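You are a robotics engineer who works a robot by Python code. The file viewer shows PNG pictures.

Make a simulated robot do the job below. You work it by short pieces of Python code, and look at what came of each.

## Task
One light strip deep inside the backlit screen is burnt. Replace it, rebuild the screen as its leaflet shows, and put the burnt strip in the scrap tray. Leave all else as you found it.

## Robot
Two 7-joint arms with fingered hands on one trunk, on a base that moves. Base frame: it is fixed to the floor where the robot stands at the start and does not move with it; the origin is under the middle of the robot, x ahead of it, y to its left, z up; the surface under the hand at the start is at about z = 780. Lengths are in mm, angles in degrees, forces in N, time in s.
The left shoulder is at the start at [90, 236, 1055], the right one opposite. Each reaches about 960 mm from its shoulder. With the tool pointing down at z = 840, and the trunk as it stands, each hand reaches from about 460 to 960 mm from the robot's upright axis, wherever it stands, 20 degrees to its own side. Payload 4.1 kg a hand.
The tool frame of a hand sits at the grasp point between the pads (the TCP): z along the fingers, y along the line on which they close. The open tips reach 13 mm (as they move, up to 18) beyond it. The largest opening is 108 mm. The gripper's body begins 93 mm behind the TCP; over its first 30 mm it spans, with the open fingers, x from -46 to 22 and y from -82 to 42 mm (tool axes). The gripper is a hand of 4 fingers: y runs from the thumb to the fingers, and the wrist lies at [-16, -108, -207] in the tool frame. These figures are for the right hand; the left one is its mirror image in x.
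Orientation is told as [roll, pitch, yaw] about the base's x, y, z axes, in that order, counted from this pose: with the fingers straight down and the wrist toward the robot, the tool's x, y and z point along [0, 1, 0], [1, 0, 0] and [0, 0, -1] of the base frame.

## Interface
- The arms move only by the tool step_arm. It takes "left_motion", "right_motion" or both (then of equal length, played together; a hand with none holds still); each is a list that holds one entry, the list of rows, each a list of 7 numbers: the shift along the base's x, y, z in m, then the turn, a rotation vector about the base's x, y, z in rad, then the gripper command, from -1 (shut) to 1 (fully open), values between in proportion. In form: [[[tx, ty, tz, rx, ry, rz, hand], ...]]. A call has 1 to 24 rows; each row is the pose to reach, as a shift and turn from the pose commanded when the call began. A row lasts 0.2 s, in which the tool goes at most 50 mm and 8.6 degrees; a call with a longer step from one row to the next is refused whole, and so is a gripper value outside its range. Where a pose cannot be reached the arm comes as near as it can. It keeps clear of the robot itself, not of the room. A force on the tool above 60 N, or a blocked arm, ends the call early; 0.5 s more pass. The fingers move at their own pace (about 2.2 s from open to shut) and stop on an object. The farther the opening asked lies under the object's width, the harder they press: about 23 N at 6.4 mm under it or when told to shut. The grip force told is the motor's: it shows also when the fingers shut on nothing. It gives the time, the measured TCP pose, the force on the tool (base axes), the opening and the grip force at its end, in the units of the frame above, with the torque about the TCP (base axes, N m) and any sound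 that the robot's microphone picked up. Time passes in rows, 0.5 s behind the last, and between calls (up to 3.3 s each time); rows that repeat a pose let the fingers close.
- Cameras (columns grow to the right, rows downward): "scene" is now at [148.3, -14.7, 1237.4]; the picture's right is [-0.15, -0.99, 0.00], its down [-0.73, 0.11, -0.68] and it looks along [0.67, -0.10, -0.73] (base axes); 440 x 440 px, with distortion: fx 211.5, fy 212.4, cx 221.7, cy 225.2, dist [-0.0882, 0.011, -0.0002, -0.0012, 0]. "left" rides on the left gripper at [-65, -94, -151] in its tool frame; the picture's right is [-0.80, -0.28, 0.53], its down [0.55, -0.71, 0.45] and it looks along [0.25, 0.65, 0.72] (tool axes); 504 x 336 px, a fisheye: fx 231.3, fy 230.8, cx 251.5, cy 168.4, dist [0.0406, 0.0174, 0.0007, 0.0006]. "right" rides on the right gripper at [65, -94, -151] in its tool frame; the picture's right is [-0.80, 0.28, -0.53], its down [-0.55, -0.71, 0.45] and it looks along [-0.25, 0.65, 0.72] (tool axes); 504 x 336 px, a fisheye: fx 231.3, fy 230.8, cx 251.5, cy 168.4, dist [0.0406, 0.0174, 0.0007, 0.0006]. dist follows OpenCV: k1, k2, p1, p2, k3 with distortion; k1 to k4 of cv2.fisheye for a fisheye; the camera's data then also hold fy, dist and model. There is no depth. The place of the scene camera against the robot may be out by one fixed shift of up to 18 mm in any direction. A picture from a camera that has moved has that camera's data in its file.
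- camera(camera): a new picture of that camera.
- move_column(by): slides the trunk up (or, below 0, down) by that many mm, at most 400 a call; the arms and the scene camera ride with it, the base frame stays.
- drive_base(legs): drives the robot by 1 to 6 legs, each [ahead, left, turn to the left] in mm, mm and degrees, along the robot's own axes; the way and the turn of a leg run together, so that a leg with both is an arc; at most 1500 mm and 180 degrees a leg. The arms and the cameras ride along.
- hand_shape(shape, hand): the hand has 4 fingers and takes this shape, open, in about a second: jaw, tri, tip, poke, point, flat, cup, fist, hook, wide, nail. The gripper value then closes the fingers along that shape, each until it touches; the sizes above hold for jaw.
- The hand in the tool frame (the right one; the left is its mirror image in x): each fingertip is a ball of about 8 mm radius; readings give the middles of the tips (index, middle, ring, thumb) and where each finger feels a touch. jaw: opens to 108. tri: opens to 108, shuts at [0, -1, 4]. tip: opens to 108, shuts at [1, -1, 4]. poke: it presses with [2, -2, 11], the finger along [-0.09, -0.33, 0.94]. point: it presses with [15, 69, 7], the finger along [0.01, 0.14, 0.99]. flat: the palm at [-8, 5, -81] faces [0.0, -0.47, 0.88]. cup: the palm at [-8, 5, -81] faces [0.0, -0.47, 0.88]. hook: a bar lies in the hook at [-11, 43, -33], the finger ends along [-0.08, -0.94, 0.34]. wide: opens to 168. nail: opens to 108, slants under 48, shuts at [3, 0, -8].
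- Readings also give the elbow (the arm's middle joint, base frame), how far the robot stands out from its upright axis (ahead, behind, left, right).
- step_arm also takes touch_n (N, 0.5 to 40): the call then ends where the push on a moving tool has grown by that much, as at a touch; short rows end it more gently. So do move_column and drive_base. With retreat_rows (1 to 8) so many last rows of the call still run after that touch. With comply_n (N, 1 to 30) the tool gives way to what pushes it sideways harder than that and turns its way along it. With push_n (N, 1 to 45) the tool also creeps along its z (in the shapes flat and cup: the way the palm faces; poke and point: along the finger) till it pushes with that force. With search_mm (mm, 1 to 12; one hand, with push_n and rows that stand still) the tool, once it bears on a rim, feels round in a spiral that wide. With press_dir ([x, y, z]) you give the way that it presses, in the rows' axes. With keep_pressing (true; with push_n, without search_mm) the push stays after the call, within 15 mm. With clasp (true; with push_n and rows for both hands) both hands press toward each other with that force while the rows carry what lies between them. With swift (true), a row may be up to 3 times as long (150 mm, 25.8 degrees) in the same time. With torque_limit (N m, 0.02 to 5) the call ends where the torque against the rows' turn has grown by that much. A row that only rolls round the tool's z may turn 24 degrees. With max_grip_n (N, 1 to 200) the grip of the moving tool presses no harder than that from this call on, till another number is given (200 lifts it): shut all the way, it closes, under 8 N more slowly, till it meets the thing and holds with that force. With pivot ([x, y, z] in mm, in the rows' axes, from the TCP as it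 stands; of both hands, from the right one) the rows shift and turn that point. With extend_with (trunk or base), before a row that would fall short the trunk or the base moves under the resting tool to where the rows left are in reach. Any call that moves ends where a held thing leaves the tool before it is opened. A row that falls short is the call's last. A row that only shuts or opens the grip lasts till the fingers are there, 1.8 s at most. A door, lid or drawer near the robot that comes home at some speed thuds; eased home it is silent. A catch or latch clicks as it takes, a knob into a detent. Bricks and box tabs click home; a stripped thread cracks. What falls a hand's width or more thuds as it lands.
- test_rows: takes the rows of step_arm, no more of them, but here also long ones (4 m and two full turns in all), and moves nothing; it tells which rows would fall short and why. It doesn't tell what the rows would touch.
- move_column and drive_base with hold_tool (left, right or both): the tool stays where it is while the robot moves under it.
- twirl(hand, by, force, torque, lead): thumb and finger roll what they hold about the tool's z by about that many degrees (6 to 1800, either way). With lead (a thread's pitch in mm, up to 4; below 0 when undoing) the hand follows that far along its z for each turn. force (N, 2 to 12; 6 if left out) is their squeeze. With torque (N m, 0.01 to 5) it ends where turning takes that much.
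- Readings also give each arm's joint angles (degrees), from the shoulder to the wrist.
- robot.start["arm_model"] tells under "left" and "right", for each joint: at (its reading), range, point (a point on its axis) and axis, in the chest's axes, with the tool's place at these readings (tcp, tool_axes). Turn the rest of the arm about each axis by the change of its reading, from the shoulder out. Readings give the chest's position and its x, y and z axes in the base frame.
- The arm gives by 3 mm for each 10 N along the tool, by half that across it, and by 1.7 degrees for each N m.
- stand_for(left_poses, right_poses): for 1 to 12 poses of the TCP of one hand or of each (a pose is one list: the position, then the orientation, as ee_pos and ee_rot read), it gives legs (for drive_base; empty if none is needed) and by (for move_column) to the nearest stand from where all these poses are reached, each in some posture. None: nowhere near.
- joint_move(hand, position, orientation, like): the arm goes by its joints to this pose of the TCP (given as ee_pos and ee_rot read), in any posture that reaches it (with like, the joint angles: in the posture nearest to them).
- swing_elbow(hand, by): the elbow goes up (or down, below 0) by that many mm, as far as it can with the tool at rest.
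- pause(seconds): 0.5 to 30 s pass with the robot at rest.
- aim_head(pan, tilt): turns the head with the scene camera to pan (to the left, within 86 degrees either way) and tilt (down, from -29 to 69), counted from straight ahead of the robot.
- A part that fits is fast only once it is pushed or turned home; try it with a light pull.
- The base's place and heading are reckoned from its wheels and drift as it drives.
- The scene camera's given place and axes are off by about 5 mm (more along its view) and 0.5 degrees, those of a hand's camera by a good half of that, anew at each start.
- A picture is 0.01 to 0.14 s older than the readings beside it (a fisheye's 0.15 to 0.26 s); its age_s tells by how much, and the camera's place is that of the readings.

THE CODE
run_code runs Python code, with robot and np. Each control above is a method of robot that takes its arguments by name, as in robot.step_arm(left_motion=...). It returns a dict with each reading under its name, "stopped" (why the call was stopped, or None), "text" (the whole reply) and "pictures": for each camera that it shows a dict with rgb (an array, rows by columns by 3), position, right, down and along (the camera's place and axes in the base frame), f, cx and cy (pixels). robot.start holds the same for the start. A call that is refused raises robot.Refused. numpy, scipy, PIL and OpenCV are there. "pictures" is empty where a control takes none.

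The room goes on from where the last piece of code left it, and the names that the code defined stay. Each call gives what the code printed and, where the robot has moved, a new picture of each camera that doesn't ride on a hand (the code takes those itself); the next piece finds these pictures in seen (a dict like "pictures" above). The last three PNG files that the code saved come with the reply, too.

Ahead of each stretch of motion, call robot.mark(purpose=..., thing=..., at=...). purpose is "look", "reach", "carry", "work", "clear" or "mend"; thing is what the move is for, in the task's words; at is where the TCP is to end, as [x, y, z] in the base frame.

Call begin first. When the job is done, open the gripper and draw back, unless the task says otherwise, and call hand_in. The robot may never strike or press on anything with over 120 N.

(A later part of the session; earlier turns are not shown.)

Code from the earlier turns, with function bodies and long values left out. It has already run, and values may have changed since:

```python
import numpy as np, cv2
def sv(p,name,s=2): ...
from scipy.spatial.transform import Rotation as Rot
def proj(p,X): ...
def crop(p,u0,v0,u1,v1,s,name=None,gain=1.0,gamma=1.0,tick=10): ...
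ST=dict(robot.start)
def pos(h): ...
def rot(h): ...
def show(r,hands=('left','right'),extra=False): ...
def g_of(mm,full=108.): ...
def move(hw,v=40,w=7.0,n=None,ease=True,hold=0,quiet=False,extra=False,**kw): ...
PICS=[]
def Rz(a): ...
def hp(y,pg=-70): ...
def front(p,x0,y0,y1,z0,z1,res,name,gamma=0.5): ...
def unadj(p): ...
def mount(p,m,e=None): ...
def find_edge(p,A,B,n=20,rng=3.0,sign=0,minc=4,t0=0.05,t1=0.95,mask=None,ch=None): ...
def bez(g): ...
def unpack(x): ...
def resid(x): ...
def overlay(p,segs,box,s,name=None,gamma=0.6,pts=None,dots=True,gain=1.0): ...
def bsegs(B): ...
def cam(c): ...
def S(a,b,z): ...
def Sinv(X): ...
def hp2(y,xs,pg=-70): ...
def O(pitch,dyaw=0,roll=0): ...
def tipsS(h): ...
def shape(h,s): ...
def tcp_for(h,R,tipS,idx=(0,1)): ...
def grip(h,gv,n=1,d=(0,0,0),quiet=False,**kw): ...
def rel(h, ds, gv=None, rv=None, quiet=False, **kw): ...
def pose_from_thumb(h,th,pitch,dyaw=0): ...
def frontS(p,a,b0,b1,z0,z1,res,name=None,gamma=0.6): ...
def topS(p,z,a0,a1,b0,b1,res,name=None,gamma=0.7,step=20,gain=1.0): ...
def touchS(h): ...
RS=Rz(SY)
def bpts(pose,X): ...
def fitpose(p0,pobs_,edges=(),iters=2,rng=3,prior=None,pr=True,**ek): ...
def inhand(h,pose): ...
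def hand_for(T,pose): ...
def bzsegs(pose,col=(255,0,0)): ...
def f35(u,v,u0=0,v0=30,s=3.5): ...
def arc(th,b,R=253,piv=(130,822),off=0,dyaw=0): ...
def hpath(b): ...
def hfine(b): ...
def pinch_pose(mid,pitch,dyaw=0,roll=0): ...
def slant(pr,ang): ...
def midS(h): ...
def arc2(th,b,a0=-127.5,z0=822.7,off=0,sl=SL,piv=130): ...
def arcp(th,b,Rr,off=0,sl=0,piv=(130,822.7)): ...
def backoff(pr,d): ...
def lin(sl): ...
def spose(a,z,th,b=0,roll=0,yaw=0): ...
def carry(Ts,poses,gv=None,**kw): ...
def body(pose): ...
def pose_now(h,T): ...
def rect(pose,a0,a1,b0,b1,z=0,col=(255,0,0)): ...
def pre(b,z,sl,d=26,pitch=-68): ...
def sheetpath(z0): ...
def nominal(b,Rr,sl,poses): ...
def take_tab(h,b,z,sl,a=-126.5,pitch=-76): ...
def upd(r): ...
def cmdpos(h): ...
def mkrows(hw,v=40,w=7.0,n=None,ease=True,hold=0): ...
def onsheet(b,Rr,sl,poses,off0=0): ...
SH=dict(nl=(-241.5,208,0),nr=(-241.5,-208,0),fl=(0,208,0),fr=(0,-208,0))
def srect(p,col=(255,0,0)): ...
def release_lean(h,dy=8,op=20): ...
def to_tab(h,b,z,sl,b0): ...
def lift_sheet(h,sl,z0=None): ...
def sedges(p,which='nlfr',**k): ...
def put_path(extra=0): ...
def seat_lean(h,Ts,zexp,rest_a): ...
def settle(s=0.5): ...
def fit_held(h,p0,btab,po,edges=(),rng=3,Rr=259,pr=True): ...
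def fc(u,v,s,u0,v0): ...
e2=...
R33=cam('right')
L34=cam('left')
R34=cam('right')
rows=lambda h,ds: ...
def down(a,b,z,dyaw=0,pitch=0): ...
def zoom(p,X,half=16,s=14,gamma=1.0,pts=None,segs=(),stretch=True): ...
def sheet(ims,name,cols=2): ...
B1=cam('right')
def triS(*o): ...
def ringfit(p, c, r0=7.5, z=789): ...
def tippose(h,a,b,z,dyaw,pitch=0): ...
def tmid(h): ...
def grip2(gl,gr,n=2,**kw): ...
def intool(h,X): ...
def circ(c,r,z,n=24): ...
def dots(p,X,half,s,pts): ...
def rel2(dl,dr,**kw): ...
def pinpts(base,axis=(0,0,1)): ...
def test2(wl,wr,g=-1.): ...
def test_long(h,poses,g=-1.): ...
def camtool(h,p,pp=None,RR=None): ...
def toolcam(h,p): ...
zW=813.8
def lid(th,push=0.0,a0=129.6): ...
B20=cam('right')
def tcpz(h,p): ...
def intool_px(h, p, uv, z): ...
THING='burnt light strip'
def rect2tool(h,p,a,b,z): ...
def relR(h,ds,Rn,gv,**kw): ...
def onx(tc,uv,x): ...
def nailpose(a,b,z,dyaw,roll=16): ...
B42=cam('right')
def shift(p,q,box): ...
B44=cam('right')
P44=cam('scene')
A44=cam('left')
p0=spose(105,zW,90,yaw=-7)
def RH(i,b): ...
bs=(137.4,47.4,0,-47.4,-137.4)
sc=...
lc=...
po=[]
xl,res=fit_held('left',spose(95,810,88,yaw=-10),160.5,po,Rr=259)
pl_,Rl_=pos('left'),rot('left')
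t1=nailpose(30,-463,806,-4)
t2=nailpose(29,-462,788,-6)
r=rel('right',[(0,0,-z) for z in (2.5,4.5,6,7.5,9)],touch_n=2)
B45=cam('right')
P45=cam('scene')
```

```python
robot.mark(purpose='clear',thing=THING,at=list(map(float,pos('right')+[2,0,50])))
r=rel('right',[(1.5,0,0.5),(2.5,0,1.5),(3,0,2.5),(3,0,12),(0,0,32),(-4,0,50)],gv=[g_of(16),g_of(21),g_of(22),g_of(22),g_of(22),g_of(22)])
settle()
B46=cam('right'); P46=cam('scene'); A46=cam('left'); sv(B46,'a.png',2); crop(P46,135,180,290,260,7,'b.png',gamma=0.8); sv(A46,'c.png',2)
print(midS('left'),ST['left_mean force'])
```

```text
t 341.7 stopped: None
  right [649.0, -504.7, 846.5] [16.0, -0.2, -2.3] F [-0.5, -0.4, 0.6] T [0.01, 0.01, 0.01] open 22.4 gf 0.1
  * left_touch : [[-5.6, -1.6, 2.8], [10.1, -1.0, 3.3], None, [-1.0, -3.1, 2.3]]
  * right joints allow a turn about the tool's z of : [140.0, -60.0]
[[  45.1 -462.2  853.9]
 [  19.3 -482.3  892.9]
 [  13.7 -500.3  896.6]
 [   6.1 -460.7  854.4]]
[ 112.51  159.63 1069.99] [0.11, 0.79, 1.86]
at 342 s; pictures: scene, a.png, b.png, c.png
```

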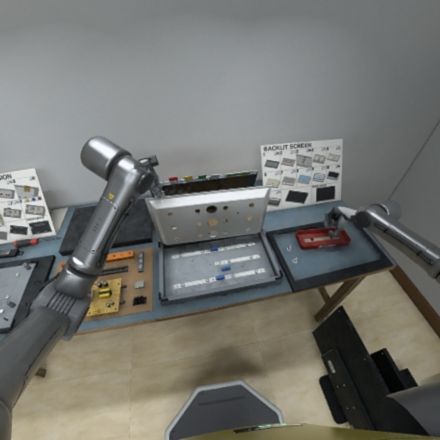

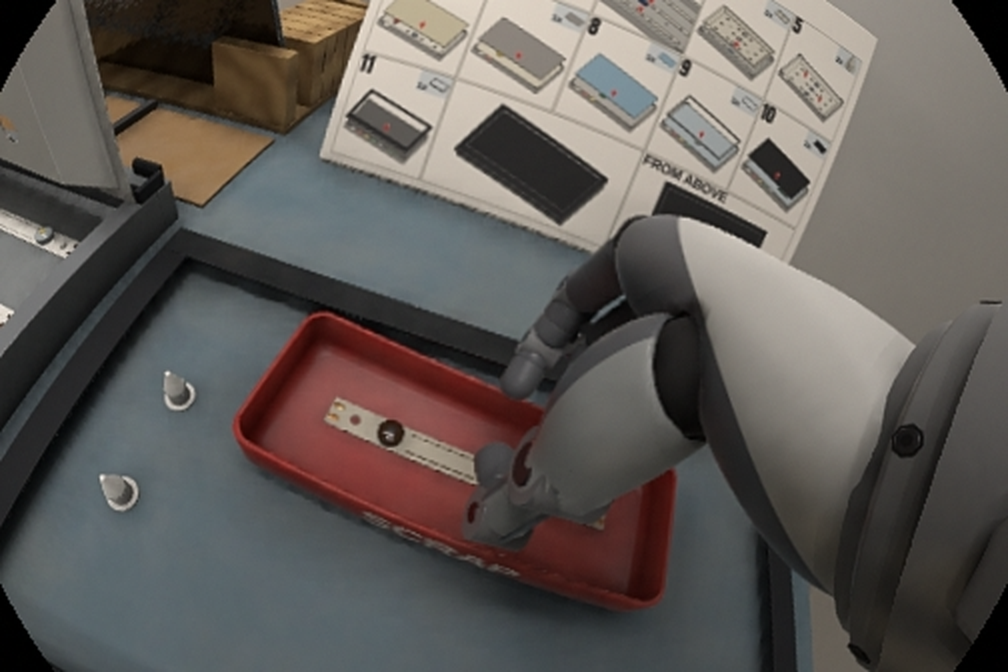

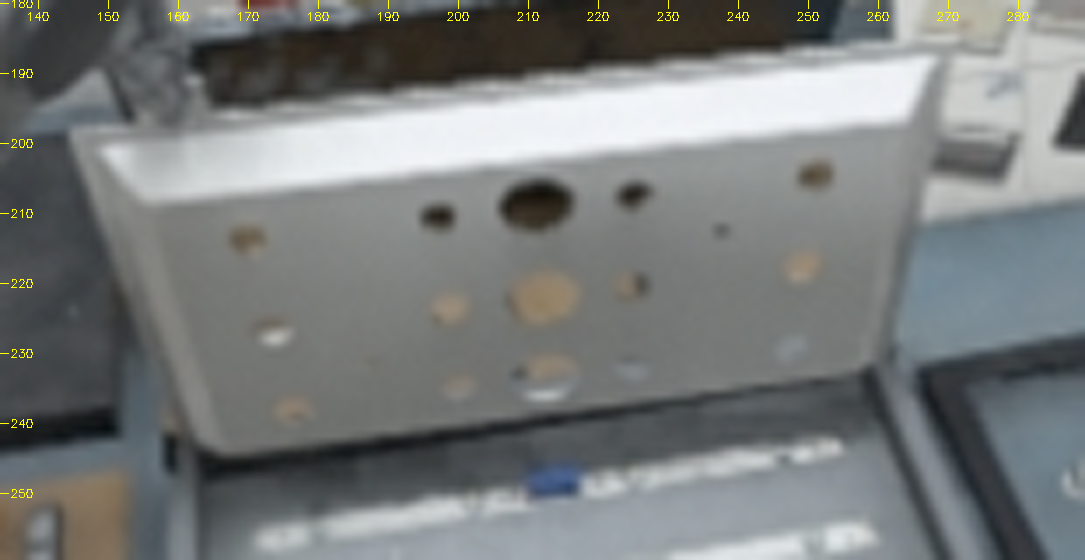

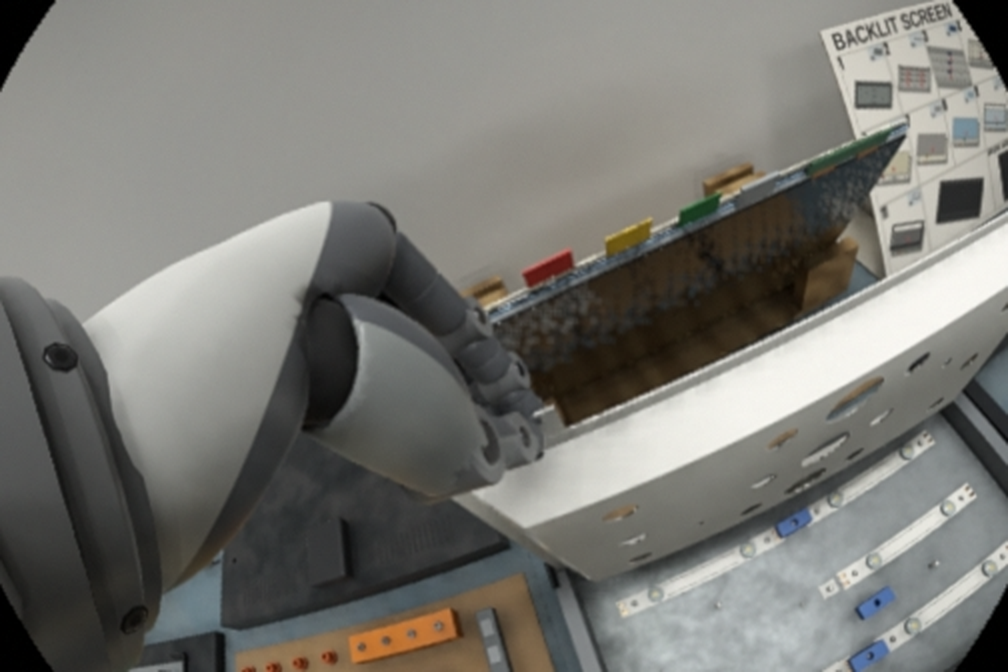

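```python
sc=[[(247,238),(437,216),(537,206),(633,195),(815,174)],[(273,330),(450,308),(545,297),(630,286),(803,267)],[(293,411),(458,389),(548,378),(631,368),(790,348)]]
lc=[[(620,513),(783,438),(857,398),(919,362),None],[(632,541),(763,481),(826,448),(881,417),(970,360)],[(641,557),(751,508),(806,481),(854,455),(936,403)]]
def lidfit(P_,sc,A_,lc,p0,extra=()):
    po=list(extra)
    for i in range(3):
        for j in range(5):
            if sc and sc[i][j]: po.append((P_,RH(i,bs[j]),np.array([135,180])+np.array(sc[i][j])/7-.5))
            if lc and lc[i][j]: po.append((A_,RH(i,bs[j]),np.array(lc[i][j])/2-.5))
    x,res=fit_held('left',p0,160.5,po,Rr=257)
    for k,X_ in SH.items(): print(k,Sinv(bpts(x,X_)).round(1))
    return x
xl=lidfit(P46,sc,A46,lc,spose(100,812,92))
overlay(B46,srect(xl),(20,40,120,130),10,'a.png',gamma=0.7)
overlay(A46,srect(xl),(240,250,330,320),11,'b.png',gamma=0.7)
```

```text
pose [114.   -1.4 813.9   0.   88.3  -2.5] pinch in sheet [-256.1  161.    -0.7] pts [[-0.0, -0.0], [0.0, 0.1], [0.1, 0.0], [-0.2, 0.4], [0.0, -0.1], [-0.5, 0.6], [0.3, -0.1], [-0.2, 0.0], [0.2, 0.0], [-0.4, -0.1], [0.2, -0.5], [-0.2, 0.0], [0.7, -0.1], [-0.5, 0.0], [0.3, 0.0], [0.4, 0.0], [0.7, -0.5], [0.0, -0.1], [-0.2, 0.0], [-0.3, -0.3], [-0.2, 0.3], [0.1, -0.1], [0.1, 0.4], [-0.4, -0.0], [-0.4, 0.1], [0.1, -0.1], [0.3, -0.7], [0.2, -0.1], [-0.3, 0.3]] edges []
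nl [ 115.7  206.5 1055.5]
nr [  97.8 -209.1 1055.1]
fl [123.  206.4 814.1]
fr [ 105.1 -209.2  813.7]
at 342 s; pictures: a.png, b.png
```

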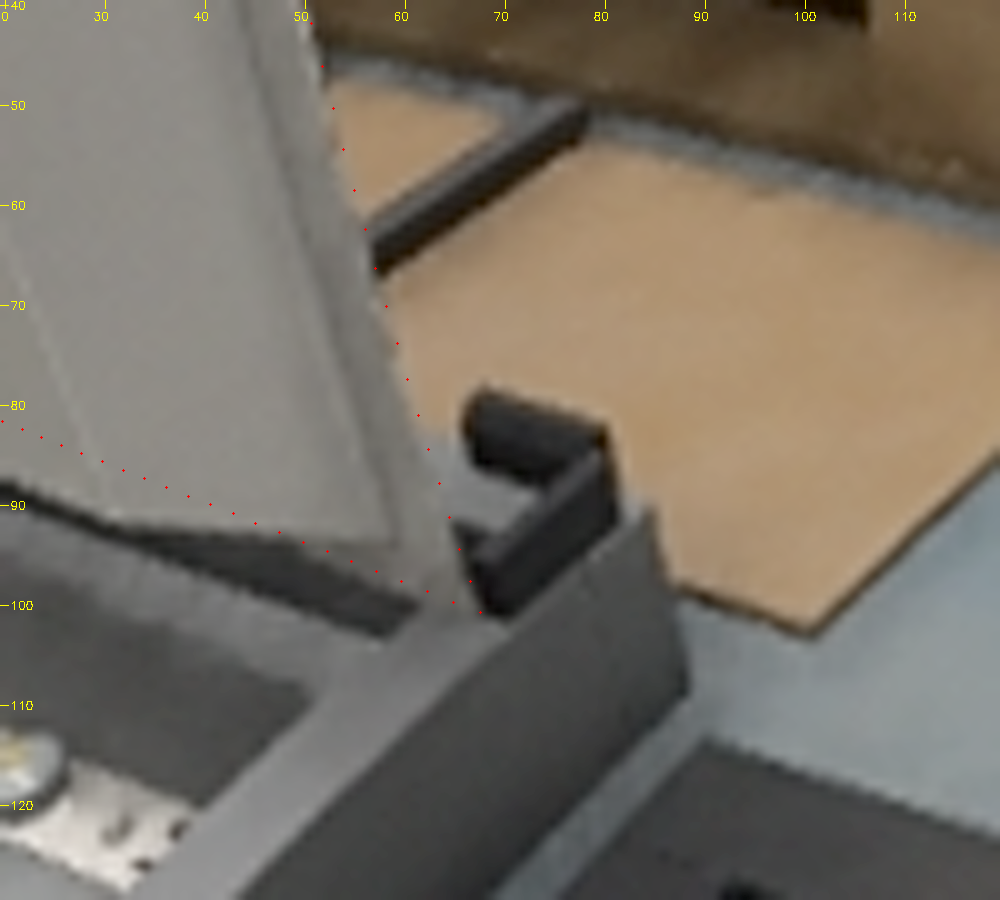

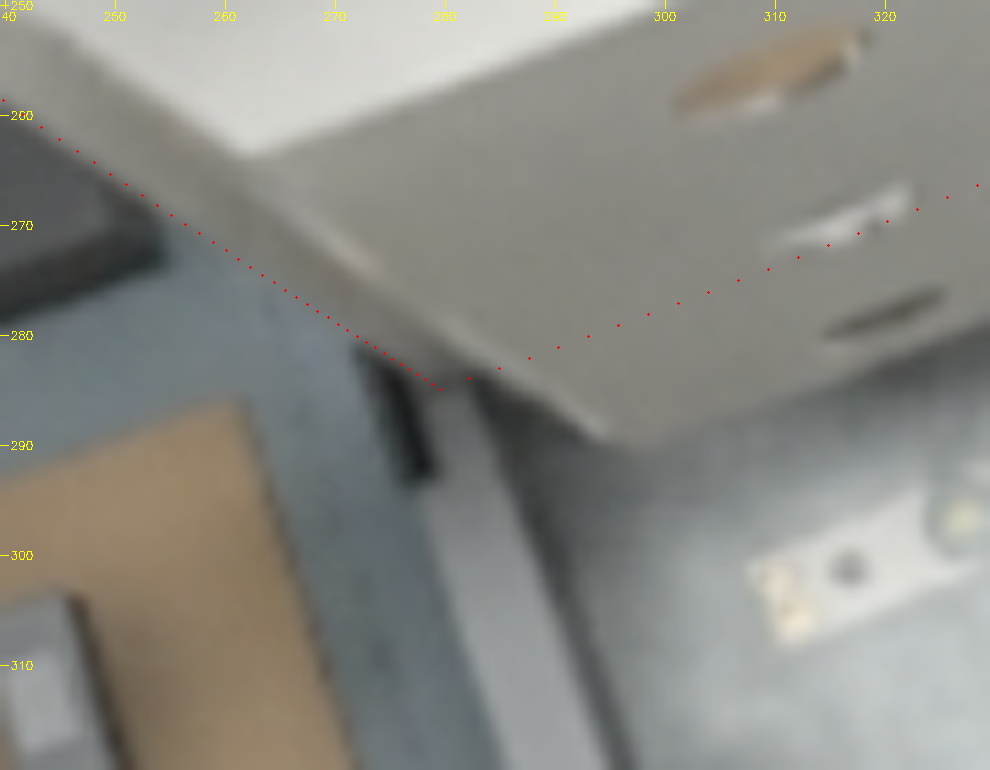

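```python
robot.mark(purpose='mend',thing='reflector',at=list(map(float,pos('left')+2*e2)))
dl=[RS@np.array(k) for k in ((0,0.6,1.6),(0,2.2,1.9),(0,2.2,1.2),(0,2.2,-0.2),(0,2.2,-0.2),(0,2.2,-0.2))]
wr_=nailpose(40,-345,880,4)
rows_r=mkrows({'right':[wr_]},n=6)['right_motion']
r=upd(robot.step_arm(left_motion=[[[*map(float,d/1000),0,0,0,-1.] for d in dl]],right_motion=rows_r)); show(r)
r=settle(); print(r['left_mean force'],midS('left'))
B47=cam('right'); A47=cam('left'); P47=cam('scene')
sheet([zoom(B47,S(118,-208,818),half=35,s=7,stretch=False,gamma=0.7),zoom(A47,S(120,208,816),half=35,s=7,stretch=False,gamma=0.7)],'a.png')
```

```text
t 343.9 stopped: None
  left [699.4, 123.7, 1073.9] [-13.9, -3.3, 3.4] F [0.2, 0.1, 1.5] T [-0.01, -0.01, 0.02] open 0.0 gf 23.1
  right [655.9, -388.2, 880.6] [16.0, 0.2, 7.1] F [0.2, -0.2, -0.5] T [-0.01, 0.01, 0.02] open 22.4 gf 0.0
  * left_touch : [[-10.2, -2.2, 3.9], [9.0, -0.8, 4.3], None, [-1.2, -2.0, 2.7]]
  * left joints allow a turn about the tool's z of : [220.0, -40.0]
  * right joints allow a turn about the tool's z of : [170.0, -90.0]
[-0.35, -0.11, 1.11] [ 113.02  162.62 1070.66]
at 344 s; pictures: scene, a.png
```

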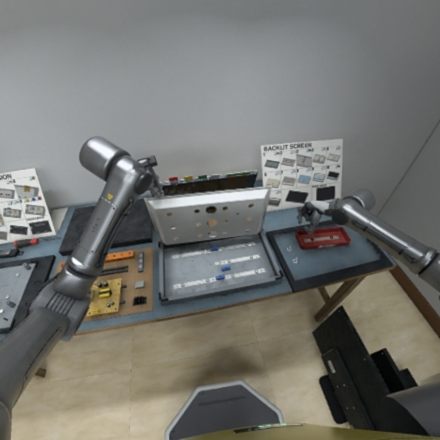

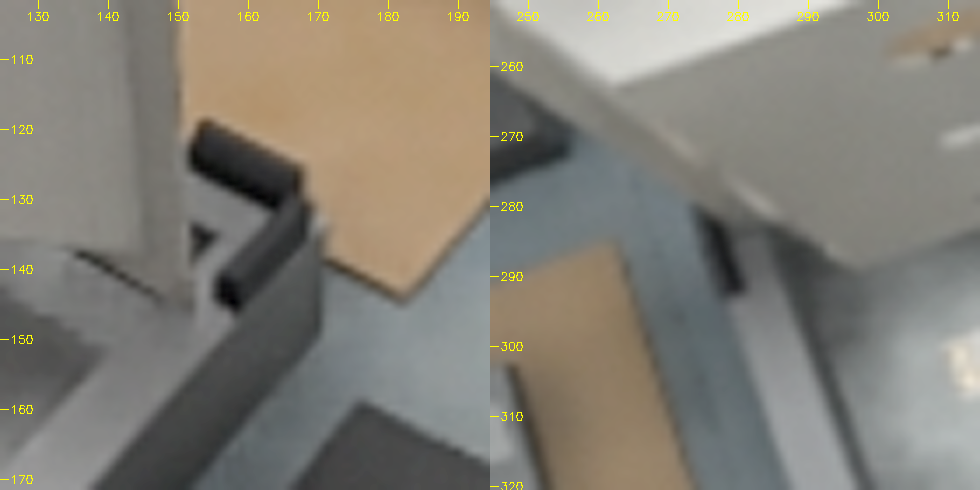

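```python
overlay(B47,[],(135,110,180,155),20,'a.png',gamma=0.7)
topS(B47,812.3,85,145,-230,-170,0.07,'b.png',step=5)
```

```text
at 344 s; pictures: a.png, b.png
```

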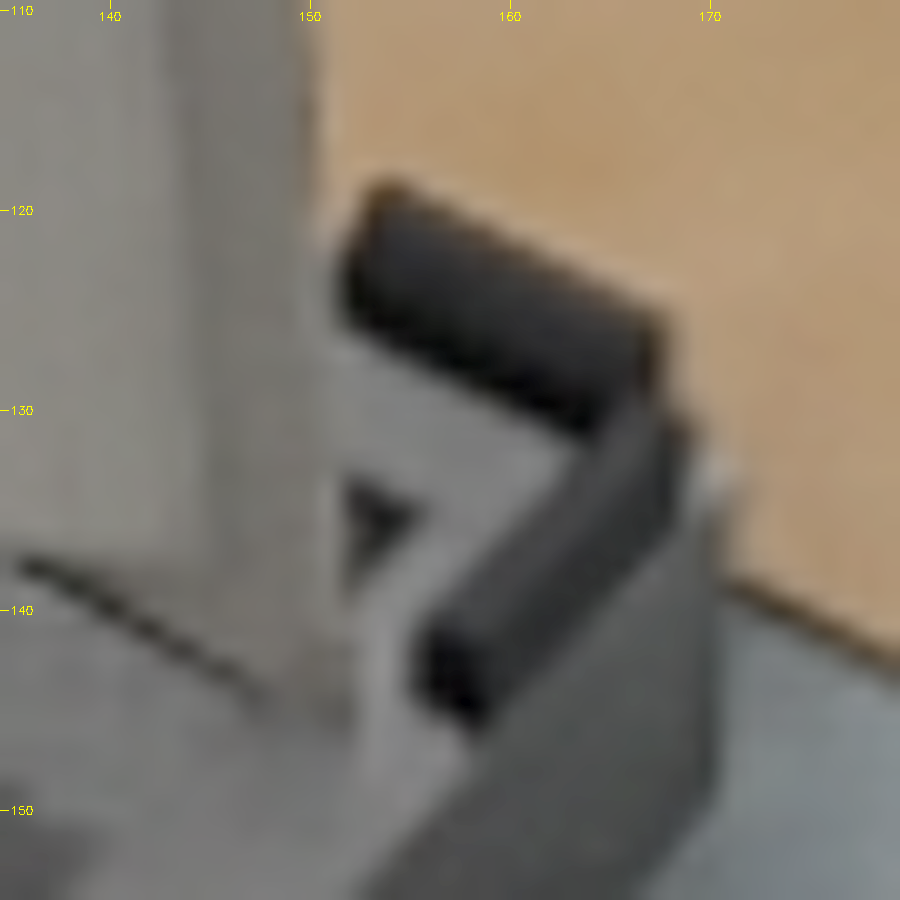

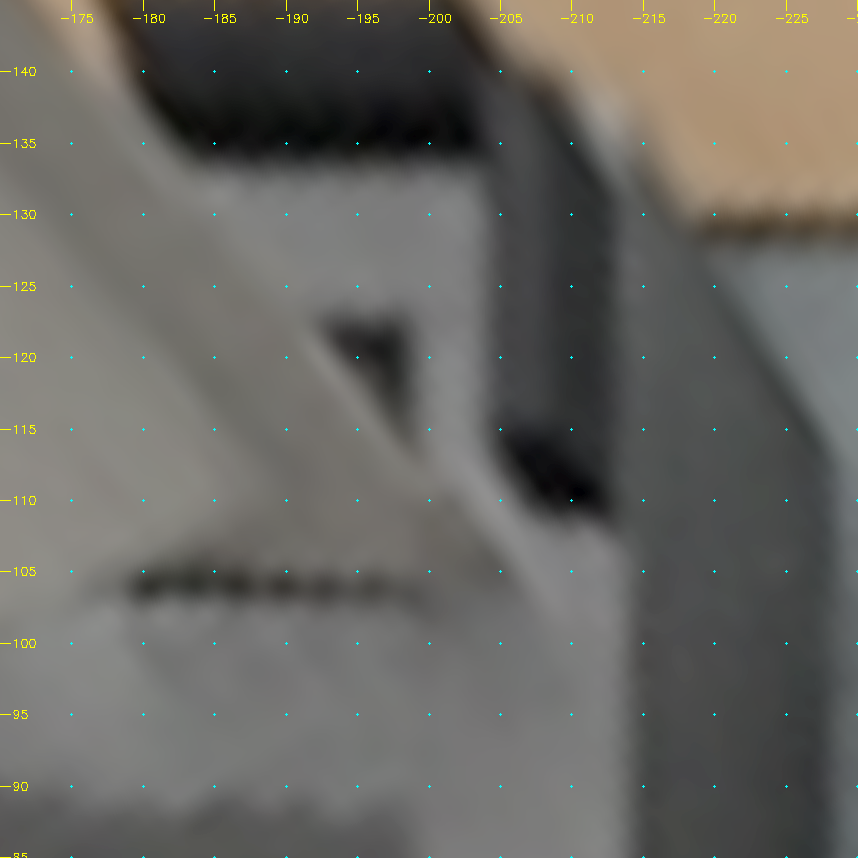

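```python
def lid2(th,a0=130,R_=257.3,b=161.4): return arcp(th,b,R_,14*max(0,1-th/20),-14,piv=(a0,812.3))
lw=[lid2(84,121.5,257.7),lid2(76,122,257.5),lid2(66,124),lid2(56,127),lid2(46,129.5),lid2(36),lid2(28)]
test_long('left',lw)
print(robot.test_rows(right_motion=[[[*map(float,(p-pos('right'))/1000),*map(float,Rot.from_matrix(R@rot('right').T).as_rotvec()),-0.5] for p,R in [nailpose(170,-100,870,0),nailpose(185,123,830,0),nailpose(212,123,795,0)]]])['text'][:900])
im=topS(PICS[[i for i,(c,p) in enumerate(PICS) if p is R34][0]][1],797.5,170,250,40,230,0.2,'a.png',step=10)
print(triS((R34,proj(R34,S(212,70,797.5))),(L34,proj(L34,S(212,70,797.5)))))
topS(B1,797.5,170,250,40,230,0.2,'b.png',step=10);topS(R33,797.5,170,250,40,230,0.2,'c.png',step=10)
```

```text
every row is in reach
every row is in reach
right fingertips at the last pose, as now bent (base frame): [[820.0, 92.0, 802.0], [798.0, 68.0, 842.0], [796.0, 48.0, 845.0], [781.0, 87.0, 804.0]]
(array([212. ,  70. , 797.5]), [0.0, 0.0])
at 344 s; pictures: scene, a.png, b.png, c.png
```

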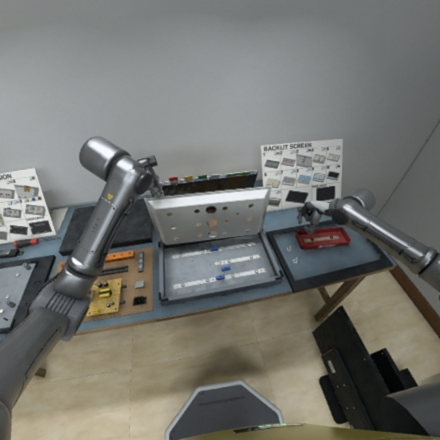

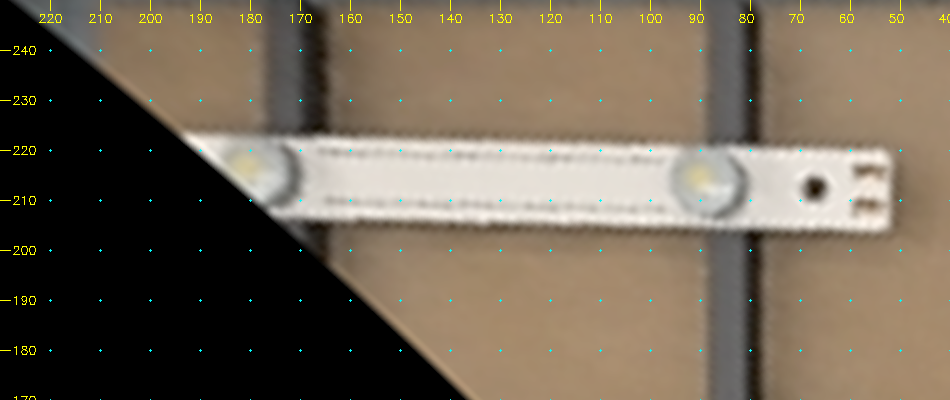

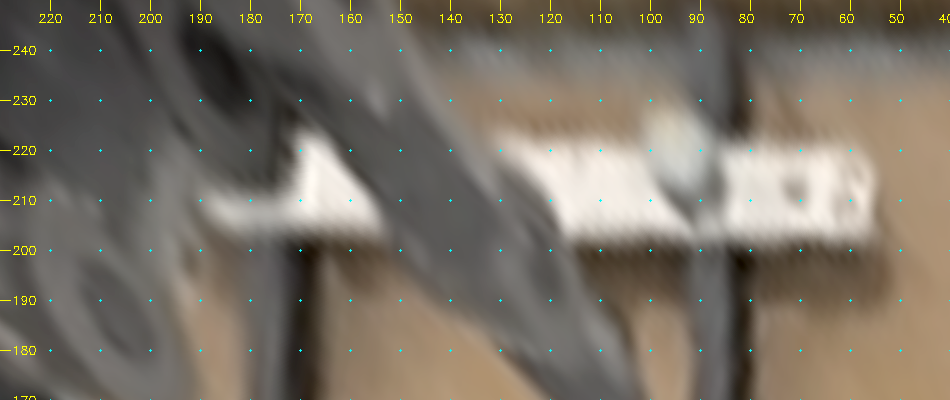

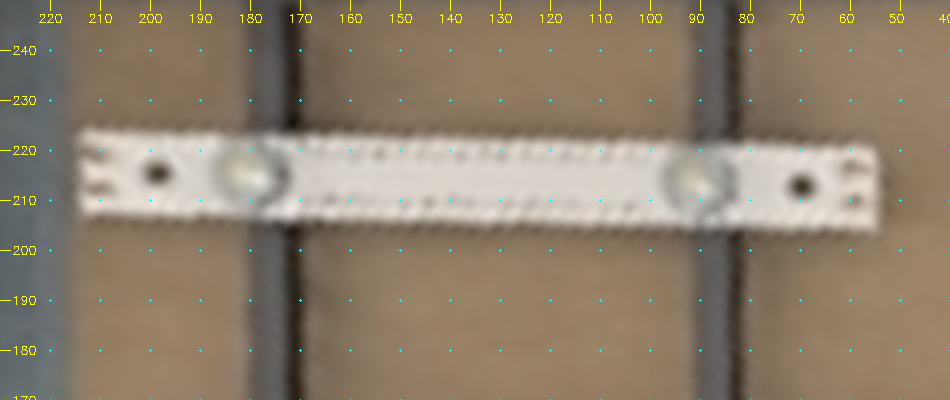

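```python
THING='spare light strip'
robot.mark(purpose='reach',thing=THING,at=list(map(float,S(213.8,122,797))))
pa,Ra=pos('right'),rot('right'); pb_,Rb_=nailpose(150,-290,872,0)
rw=[(pa+(pb_-pa)*k/7,Rb_,g_of(26)) for k in range(1,8)]
r=move({'left':lw,'right':rw},v=30,w=6,hold=2)
print(midS('left'))
B48=cam('right'); A48=cam('left'); P48=cam('scene')
im=topS(B48,812.3,85,145,-230,-170,0.12,None,step=5)
sheet([im,cv2.resize(zoom(B48,S(118,-208,818),half=35,s=7,stretch=False,gamma=0.7),im.shape[1::-1])],'a.png')
overlay(A48,srect(spose(130,812.8,28)),(0,0,504,336),2,'b.png')
overlay(P48,srect(spose(130,812.8,28)),(140,200,310,310),6,'c.png')
```

```text
t 348.3 stopped: None
  left [483.9, 110.2, 936.8] [-14.4, -62.1, 3.8] F [-4.6, 2.5, 2.4] T [0.0, -0.06, -0.02] open 0.0 gf 22.5
  right [764.9, -325.6, 872.1] [16.0, -0.2, 3.7] F [0.4, 0.2, -0.4] T [-0.02, 0.03, -0.02] open 24.5 gf 0.0
  * left_mean force : [-5.37, 4.05, 2.74]
  * left_touch : [[-10.0, -1.4, 3.3], [10.6, -0.2, 2.4], None, [-1.2, -1.5, 1.8]]
  * right_mean force : [0.14, -0.14, 0.17]
  * left joints allow a turn about the tool's z of : [310.0, -50.0]
  * right joints allow a turn about the tool's z of : [110.0, -50.0]
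[-99.87 163.08 934.08]
at 348 s; pictures: scene, a.png, b.png, c.png
```

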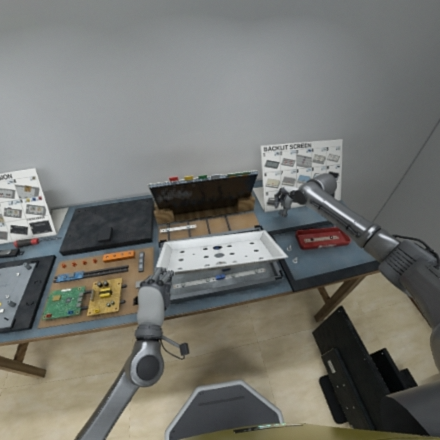

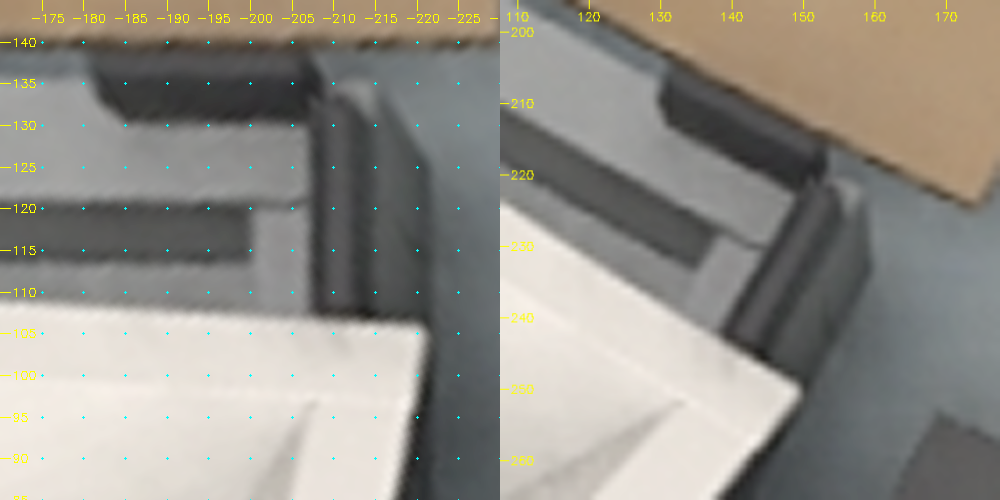

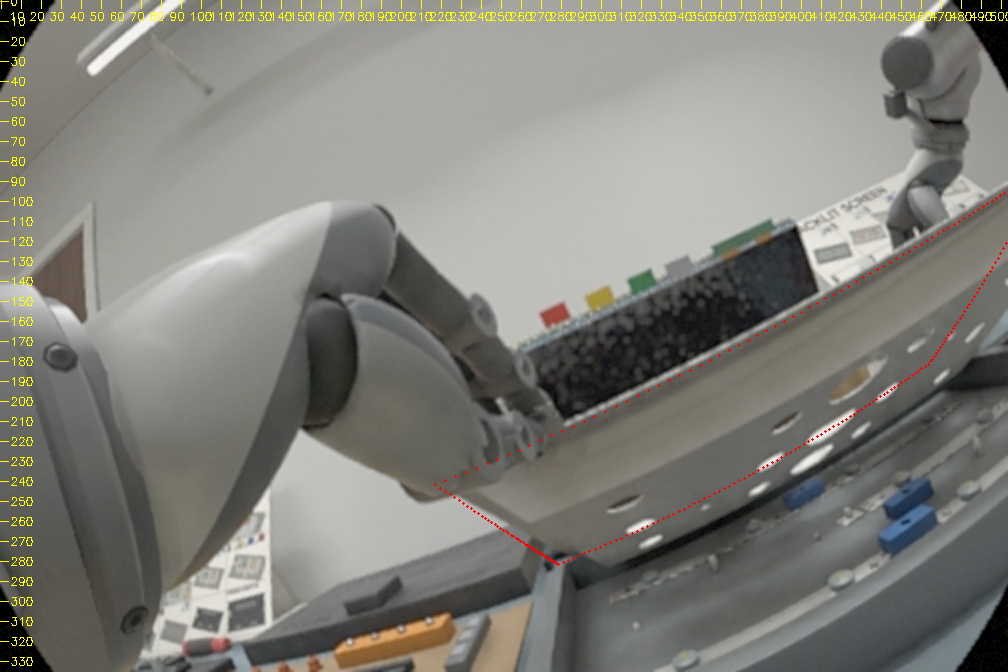

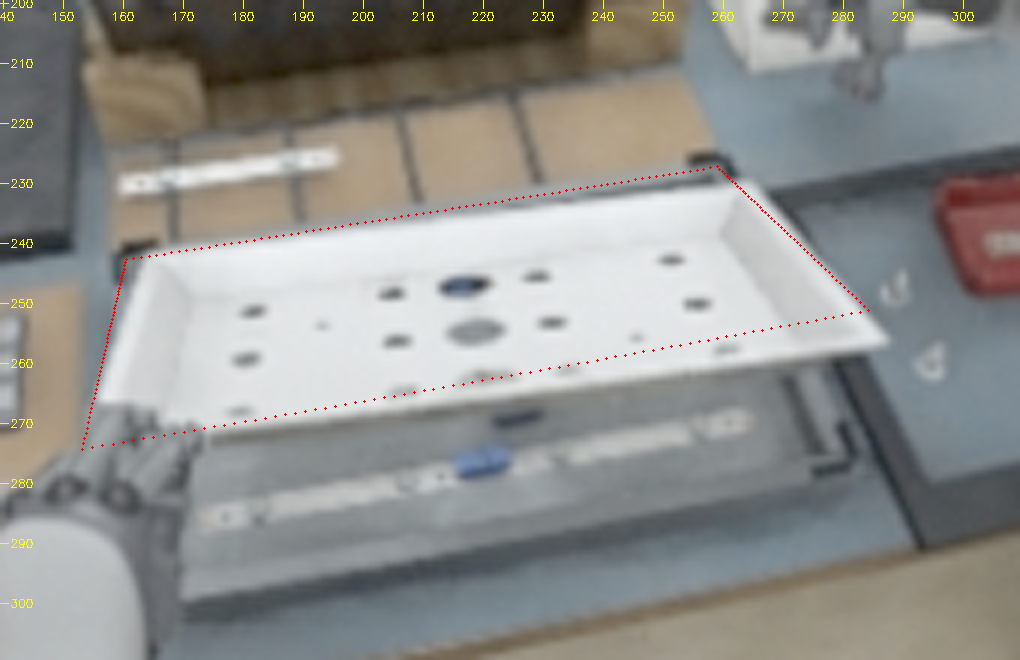

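```python
Rb=rot('left'); om=np.array([0,-0.8,3.6]); offm=pos('left')+Rb@om-S(*midS('left'))
def lp(a,b,z,psi): 
    R=Rz(psi)@Rb; return S(a,b,z)+offm-R@om,R
lw=[lp(-100.9,168,934.2,6),lp(-100.9,178,934.2,12),lp(-99.6,170,934.2,15),lp(-98.2,162,934.2,17)]
test_long('left',lw)
print(ST['left_joint angles'],offm.round(1))
```

```text
every row is in reach
[-14.9, 22.1, -33.2, 109.2, -111.0, -29.3, 127.0] [0.7 0.  0.4]
at 348 s; pictures: scene
```

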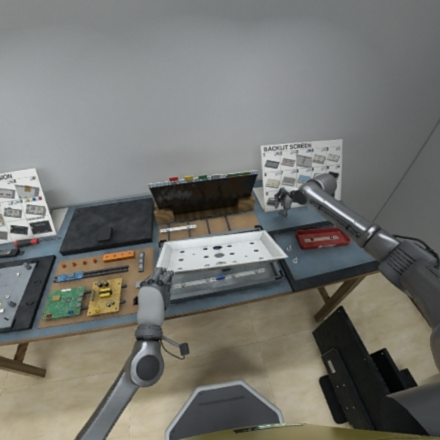

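```python
robot.mark(purpose='mend',thing='reflector',at=list(map(float,lw[1][0])))
r=move({'left':lw[:2]},v=4,w=2.5,ease=False,hold=1)
print(midS('left'))
B49=cam('right'); A49=cam('left'); P49=cam('scene')
im=topS(B49,812.3,85,145,-230,-170,0.12,None,step=5)
sheet([im,cv2.resize(zoom(A49,S(125,205,816),half=30,s=8,stretch=False,gamma=0.6),im.shape[1::-1])],'a.png')
overlay(P49,srect(spose(130,812.8,28)),(140,200,310,310),6,'c.png')
```

```text
t 350.0 stopped: None
  left [482.0, 122.3, 935.6] [-14.4, -62.0, 15.6] F [-0.7, -0.5, -0.3] T [0.04, -0.02, -0.12] open 0.0 gf 22.8
  * left_touch : [[-11.2, -2.8, 4.0], [13.1, 0.2, 4.8], None, [-2.6, -3.5, 2.1]]
  * left joints allow a turn about the tool's z of : [320.0, -40.0]
[-101.06  175.68  932.21]
at 350 s; pictures: scene, a.png, c.png
```

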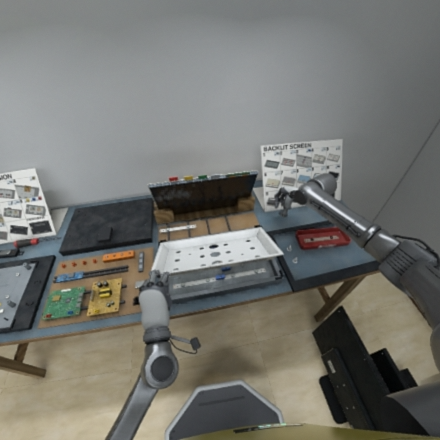

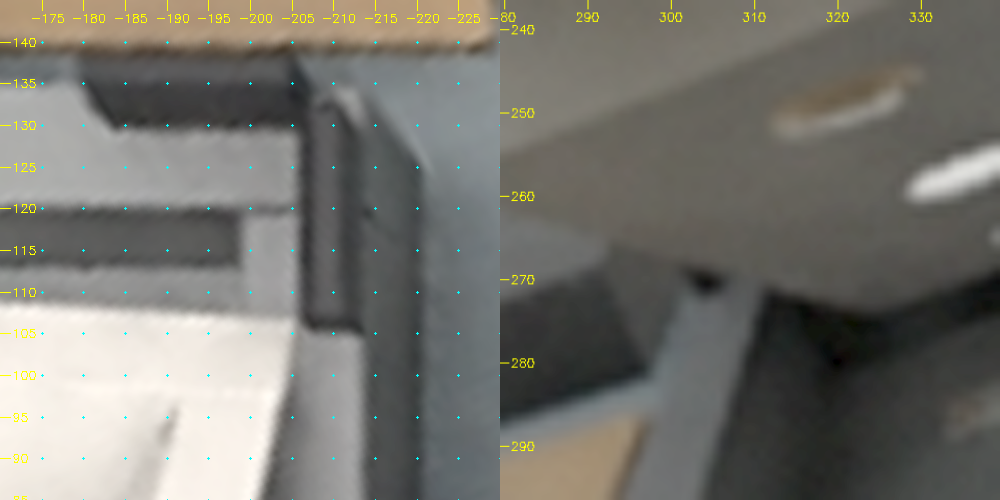

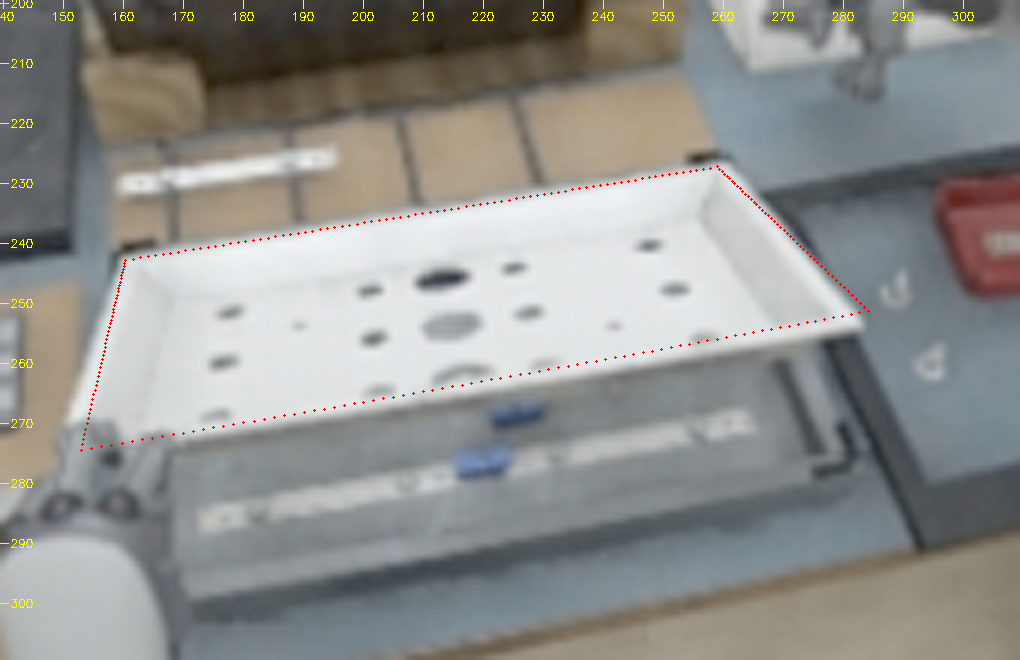

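```python
lw2=[lp(-99.6,170,934.2,13),lp(-98.2,162,934.2,13),lp(-98.2,161.5,934.2,6)]
robot.mark(purpose='mend',thing='reflector',at=list(map(float,lw2[-1][0])))
r=move({'left':lw2},v=4,w=3.5,ease=False,hold=2)
print(midS('left'))
B50=cam('right'); A50=cam('left'); P50=cam('scene')
im=topS(B50,812.3,85,145,-230,-170,0.12,None,step=5)
sheet([im,cv2.resize(zoom(A50,S(125,205,816),half=30,s=8,stretch=False,gamma=0.6),im.shape[1::-1])],'a.png')
overlay(P50,srect(spose(130,812.8,28)),(140,200,310,310),6,'c.png')
```

```text
t 352.1 stopped: None
  left [484.4, 109.3, 936.8] [-13.8, -62.0, 9.4] F [-0.9, 1.3, 0.1] T [0.1, -0.02, 0.01] open 0.0 gf 22.7
  * left_mean force : [0.07, 0.27, -0.13]
  * left_touch : [[-8.2, -2.3, 4.0], [11.0, -1.5, 2.4], None, [-0.9, -3.3, 3.2]]
  * right_mean force : [0.29, -0.08, -0.04]
  * left joints allow a turn about the tool's z of : [310.0, -50.0]
[-99.72 162.94 933.02]
at 352 s; pictures: scene, a.png, c.png
```

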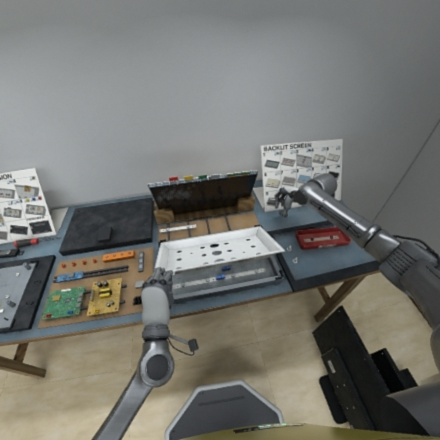

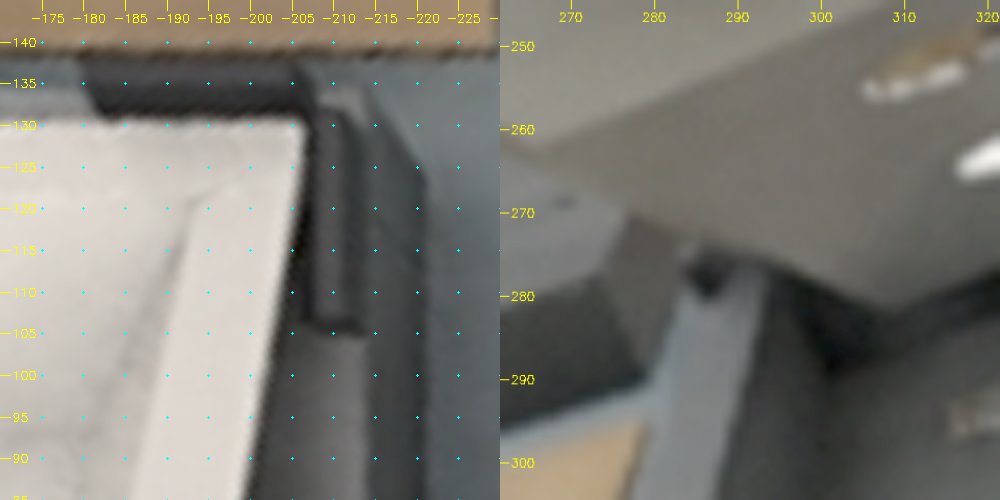

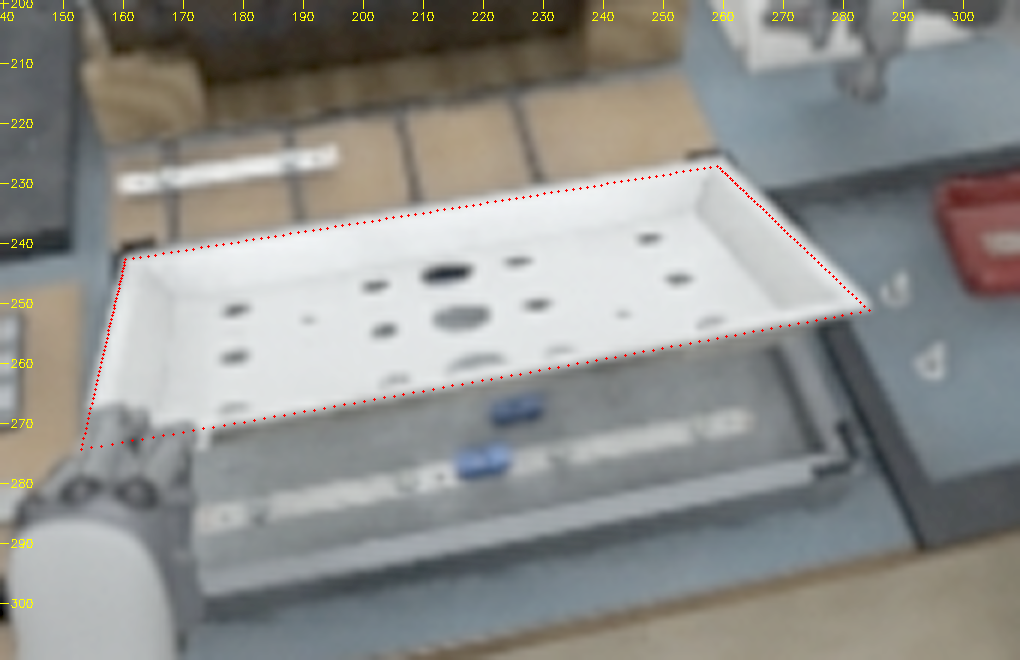

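```python
pW=spose(130,812.8,27.8); TW=inhand('left',pW)
rw=[nailpose(160,-120,870,0),nailpose(185,60,850,-1),nailpose(207,116,818,-1.2),nailpose(213.6,121.5,806,-1.2)]
robot.mark(purpose='reach',thing=THING,at=list(map(float,S(213.6,121.5,795))))
r=move({'right':rw},v=[40,40,26,10],hold=1)
r=settle(); print(r['right_fingertips'],r['left_mean force'])
B51=cam('right'); sv(B51,'a.png',2); topS(B51,797.5,170,250,40,230,0.2,'b.png',step=10)
```

```text
t 355.8 stopped: None
  right [804.5, 91.1, 805.2] [15.9, 0.1, 2.3] F [0.0, -0.3, 0.0] T [-0.01, 0.02, 0.01] open 24.5 gf 0.1
  * left_touch : [[-7.5, -2.2, 3.9], [11.8, -1.3, 3.7], None, [-0.8, -3.3, 2.4]]
  * right joints allow a turn about the tool's z of : [10.0, -10.0]
[[1.3, 19.9, -7.4], [-9.5, -4.5, -51.0], [-26.2, -8.2, -59.7], [-0.7, -21.0, -8.6]] [0.11, 0.13, -0.28]
at 356 s; pictures: scene, a.png, b.png
```

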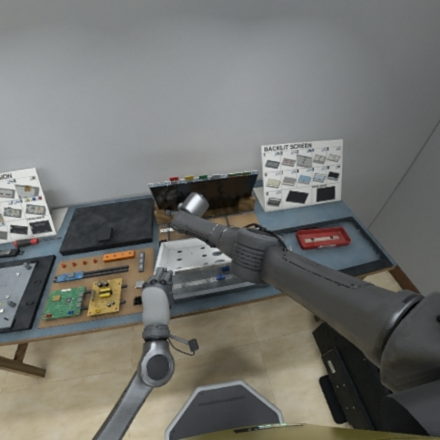

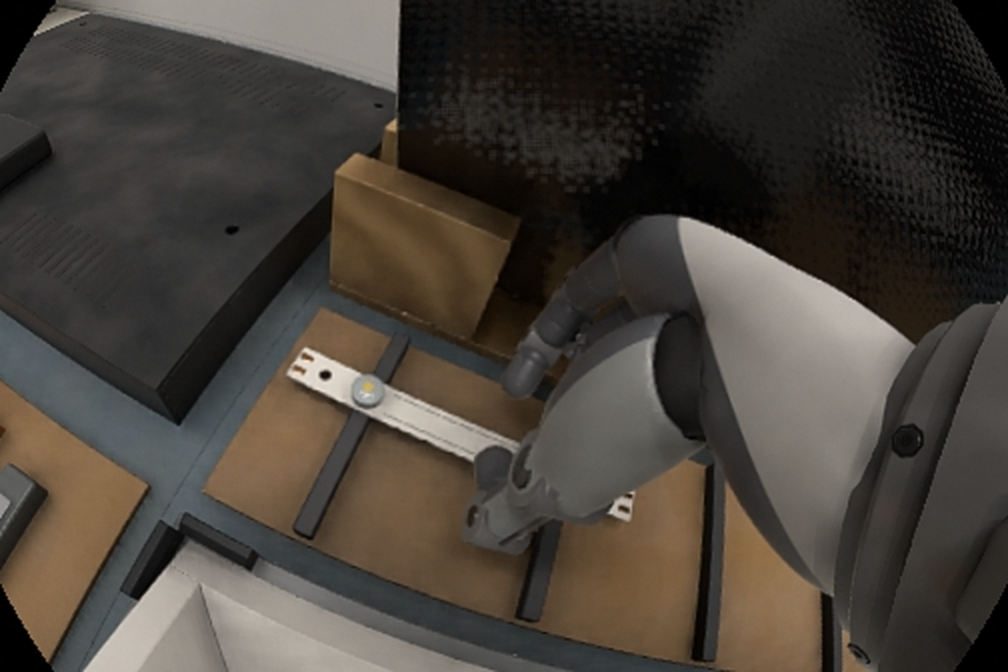

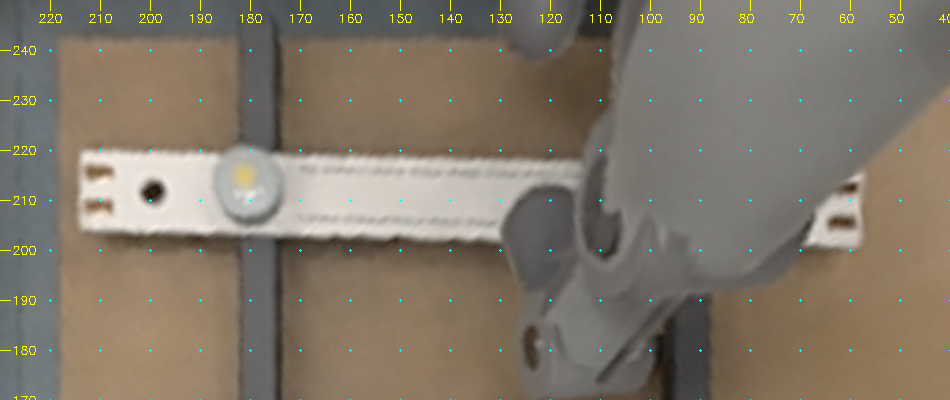

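```python
def zpx(p,u,v,half=16,s=15,**k):
    u0,v0=int(u-half),int(v-half); a=p['rgb'].astype(float); sub=a[v0:v0+2*half,u0:u0+2*half]; lo,hi=np.percentile(sub,0.5),np.percentile(sub,99.8)
    q=dict(p); q['rgb']=(np.clip((a-lo)/(hi-lo),0,1)*255).astype(np.uint8); return crop(q,u0,v0,u0+2*half,v0+2*half,s,tick=5,**k)
sheet([zpx(B51,156,185),zpx(B51,308,252),zpx(B42,170,179),zpx(B42,325,245)],'a.png')
```

```text
at 356 s; pictures: a.png
```

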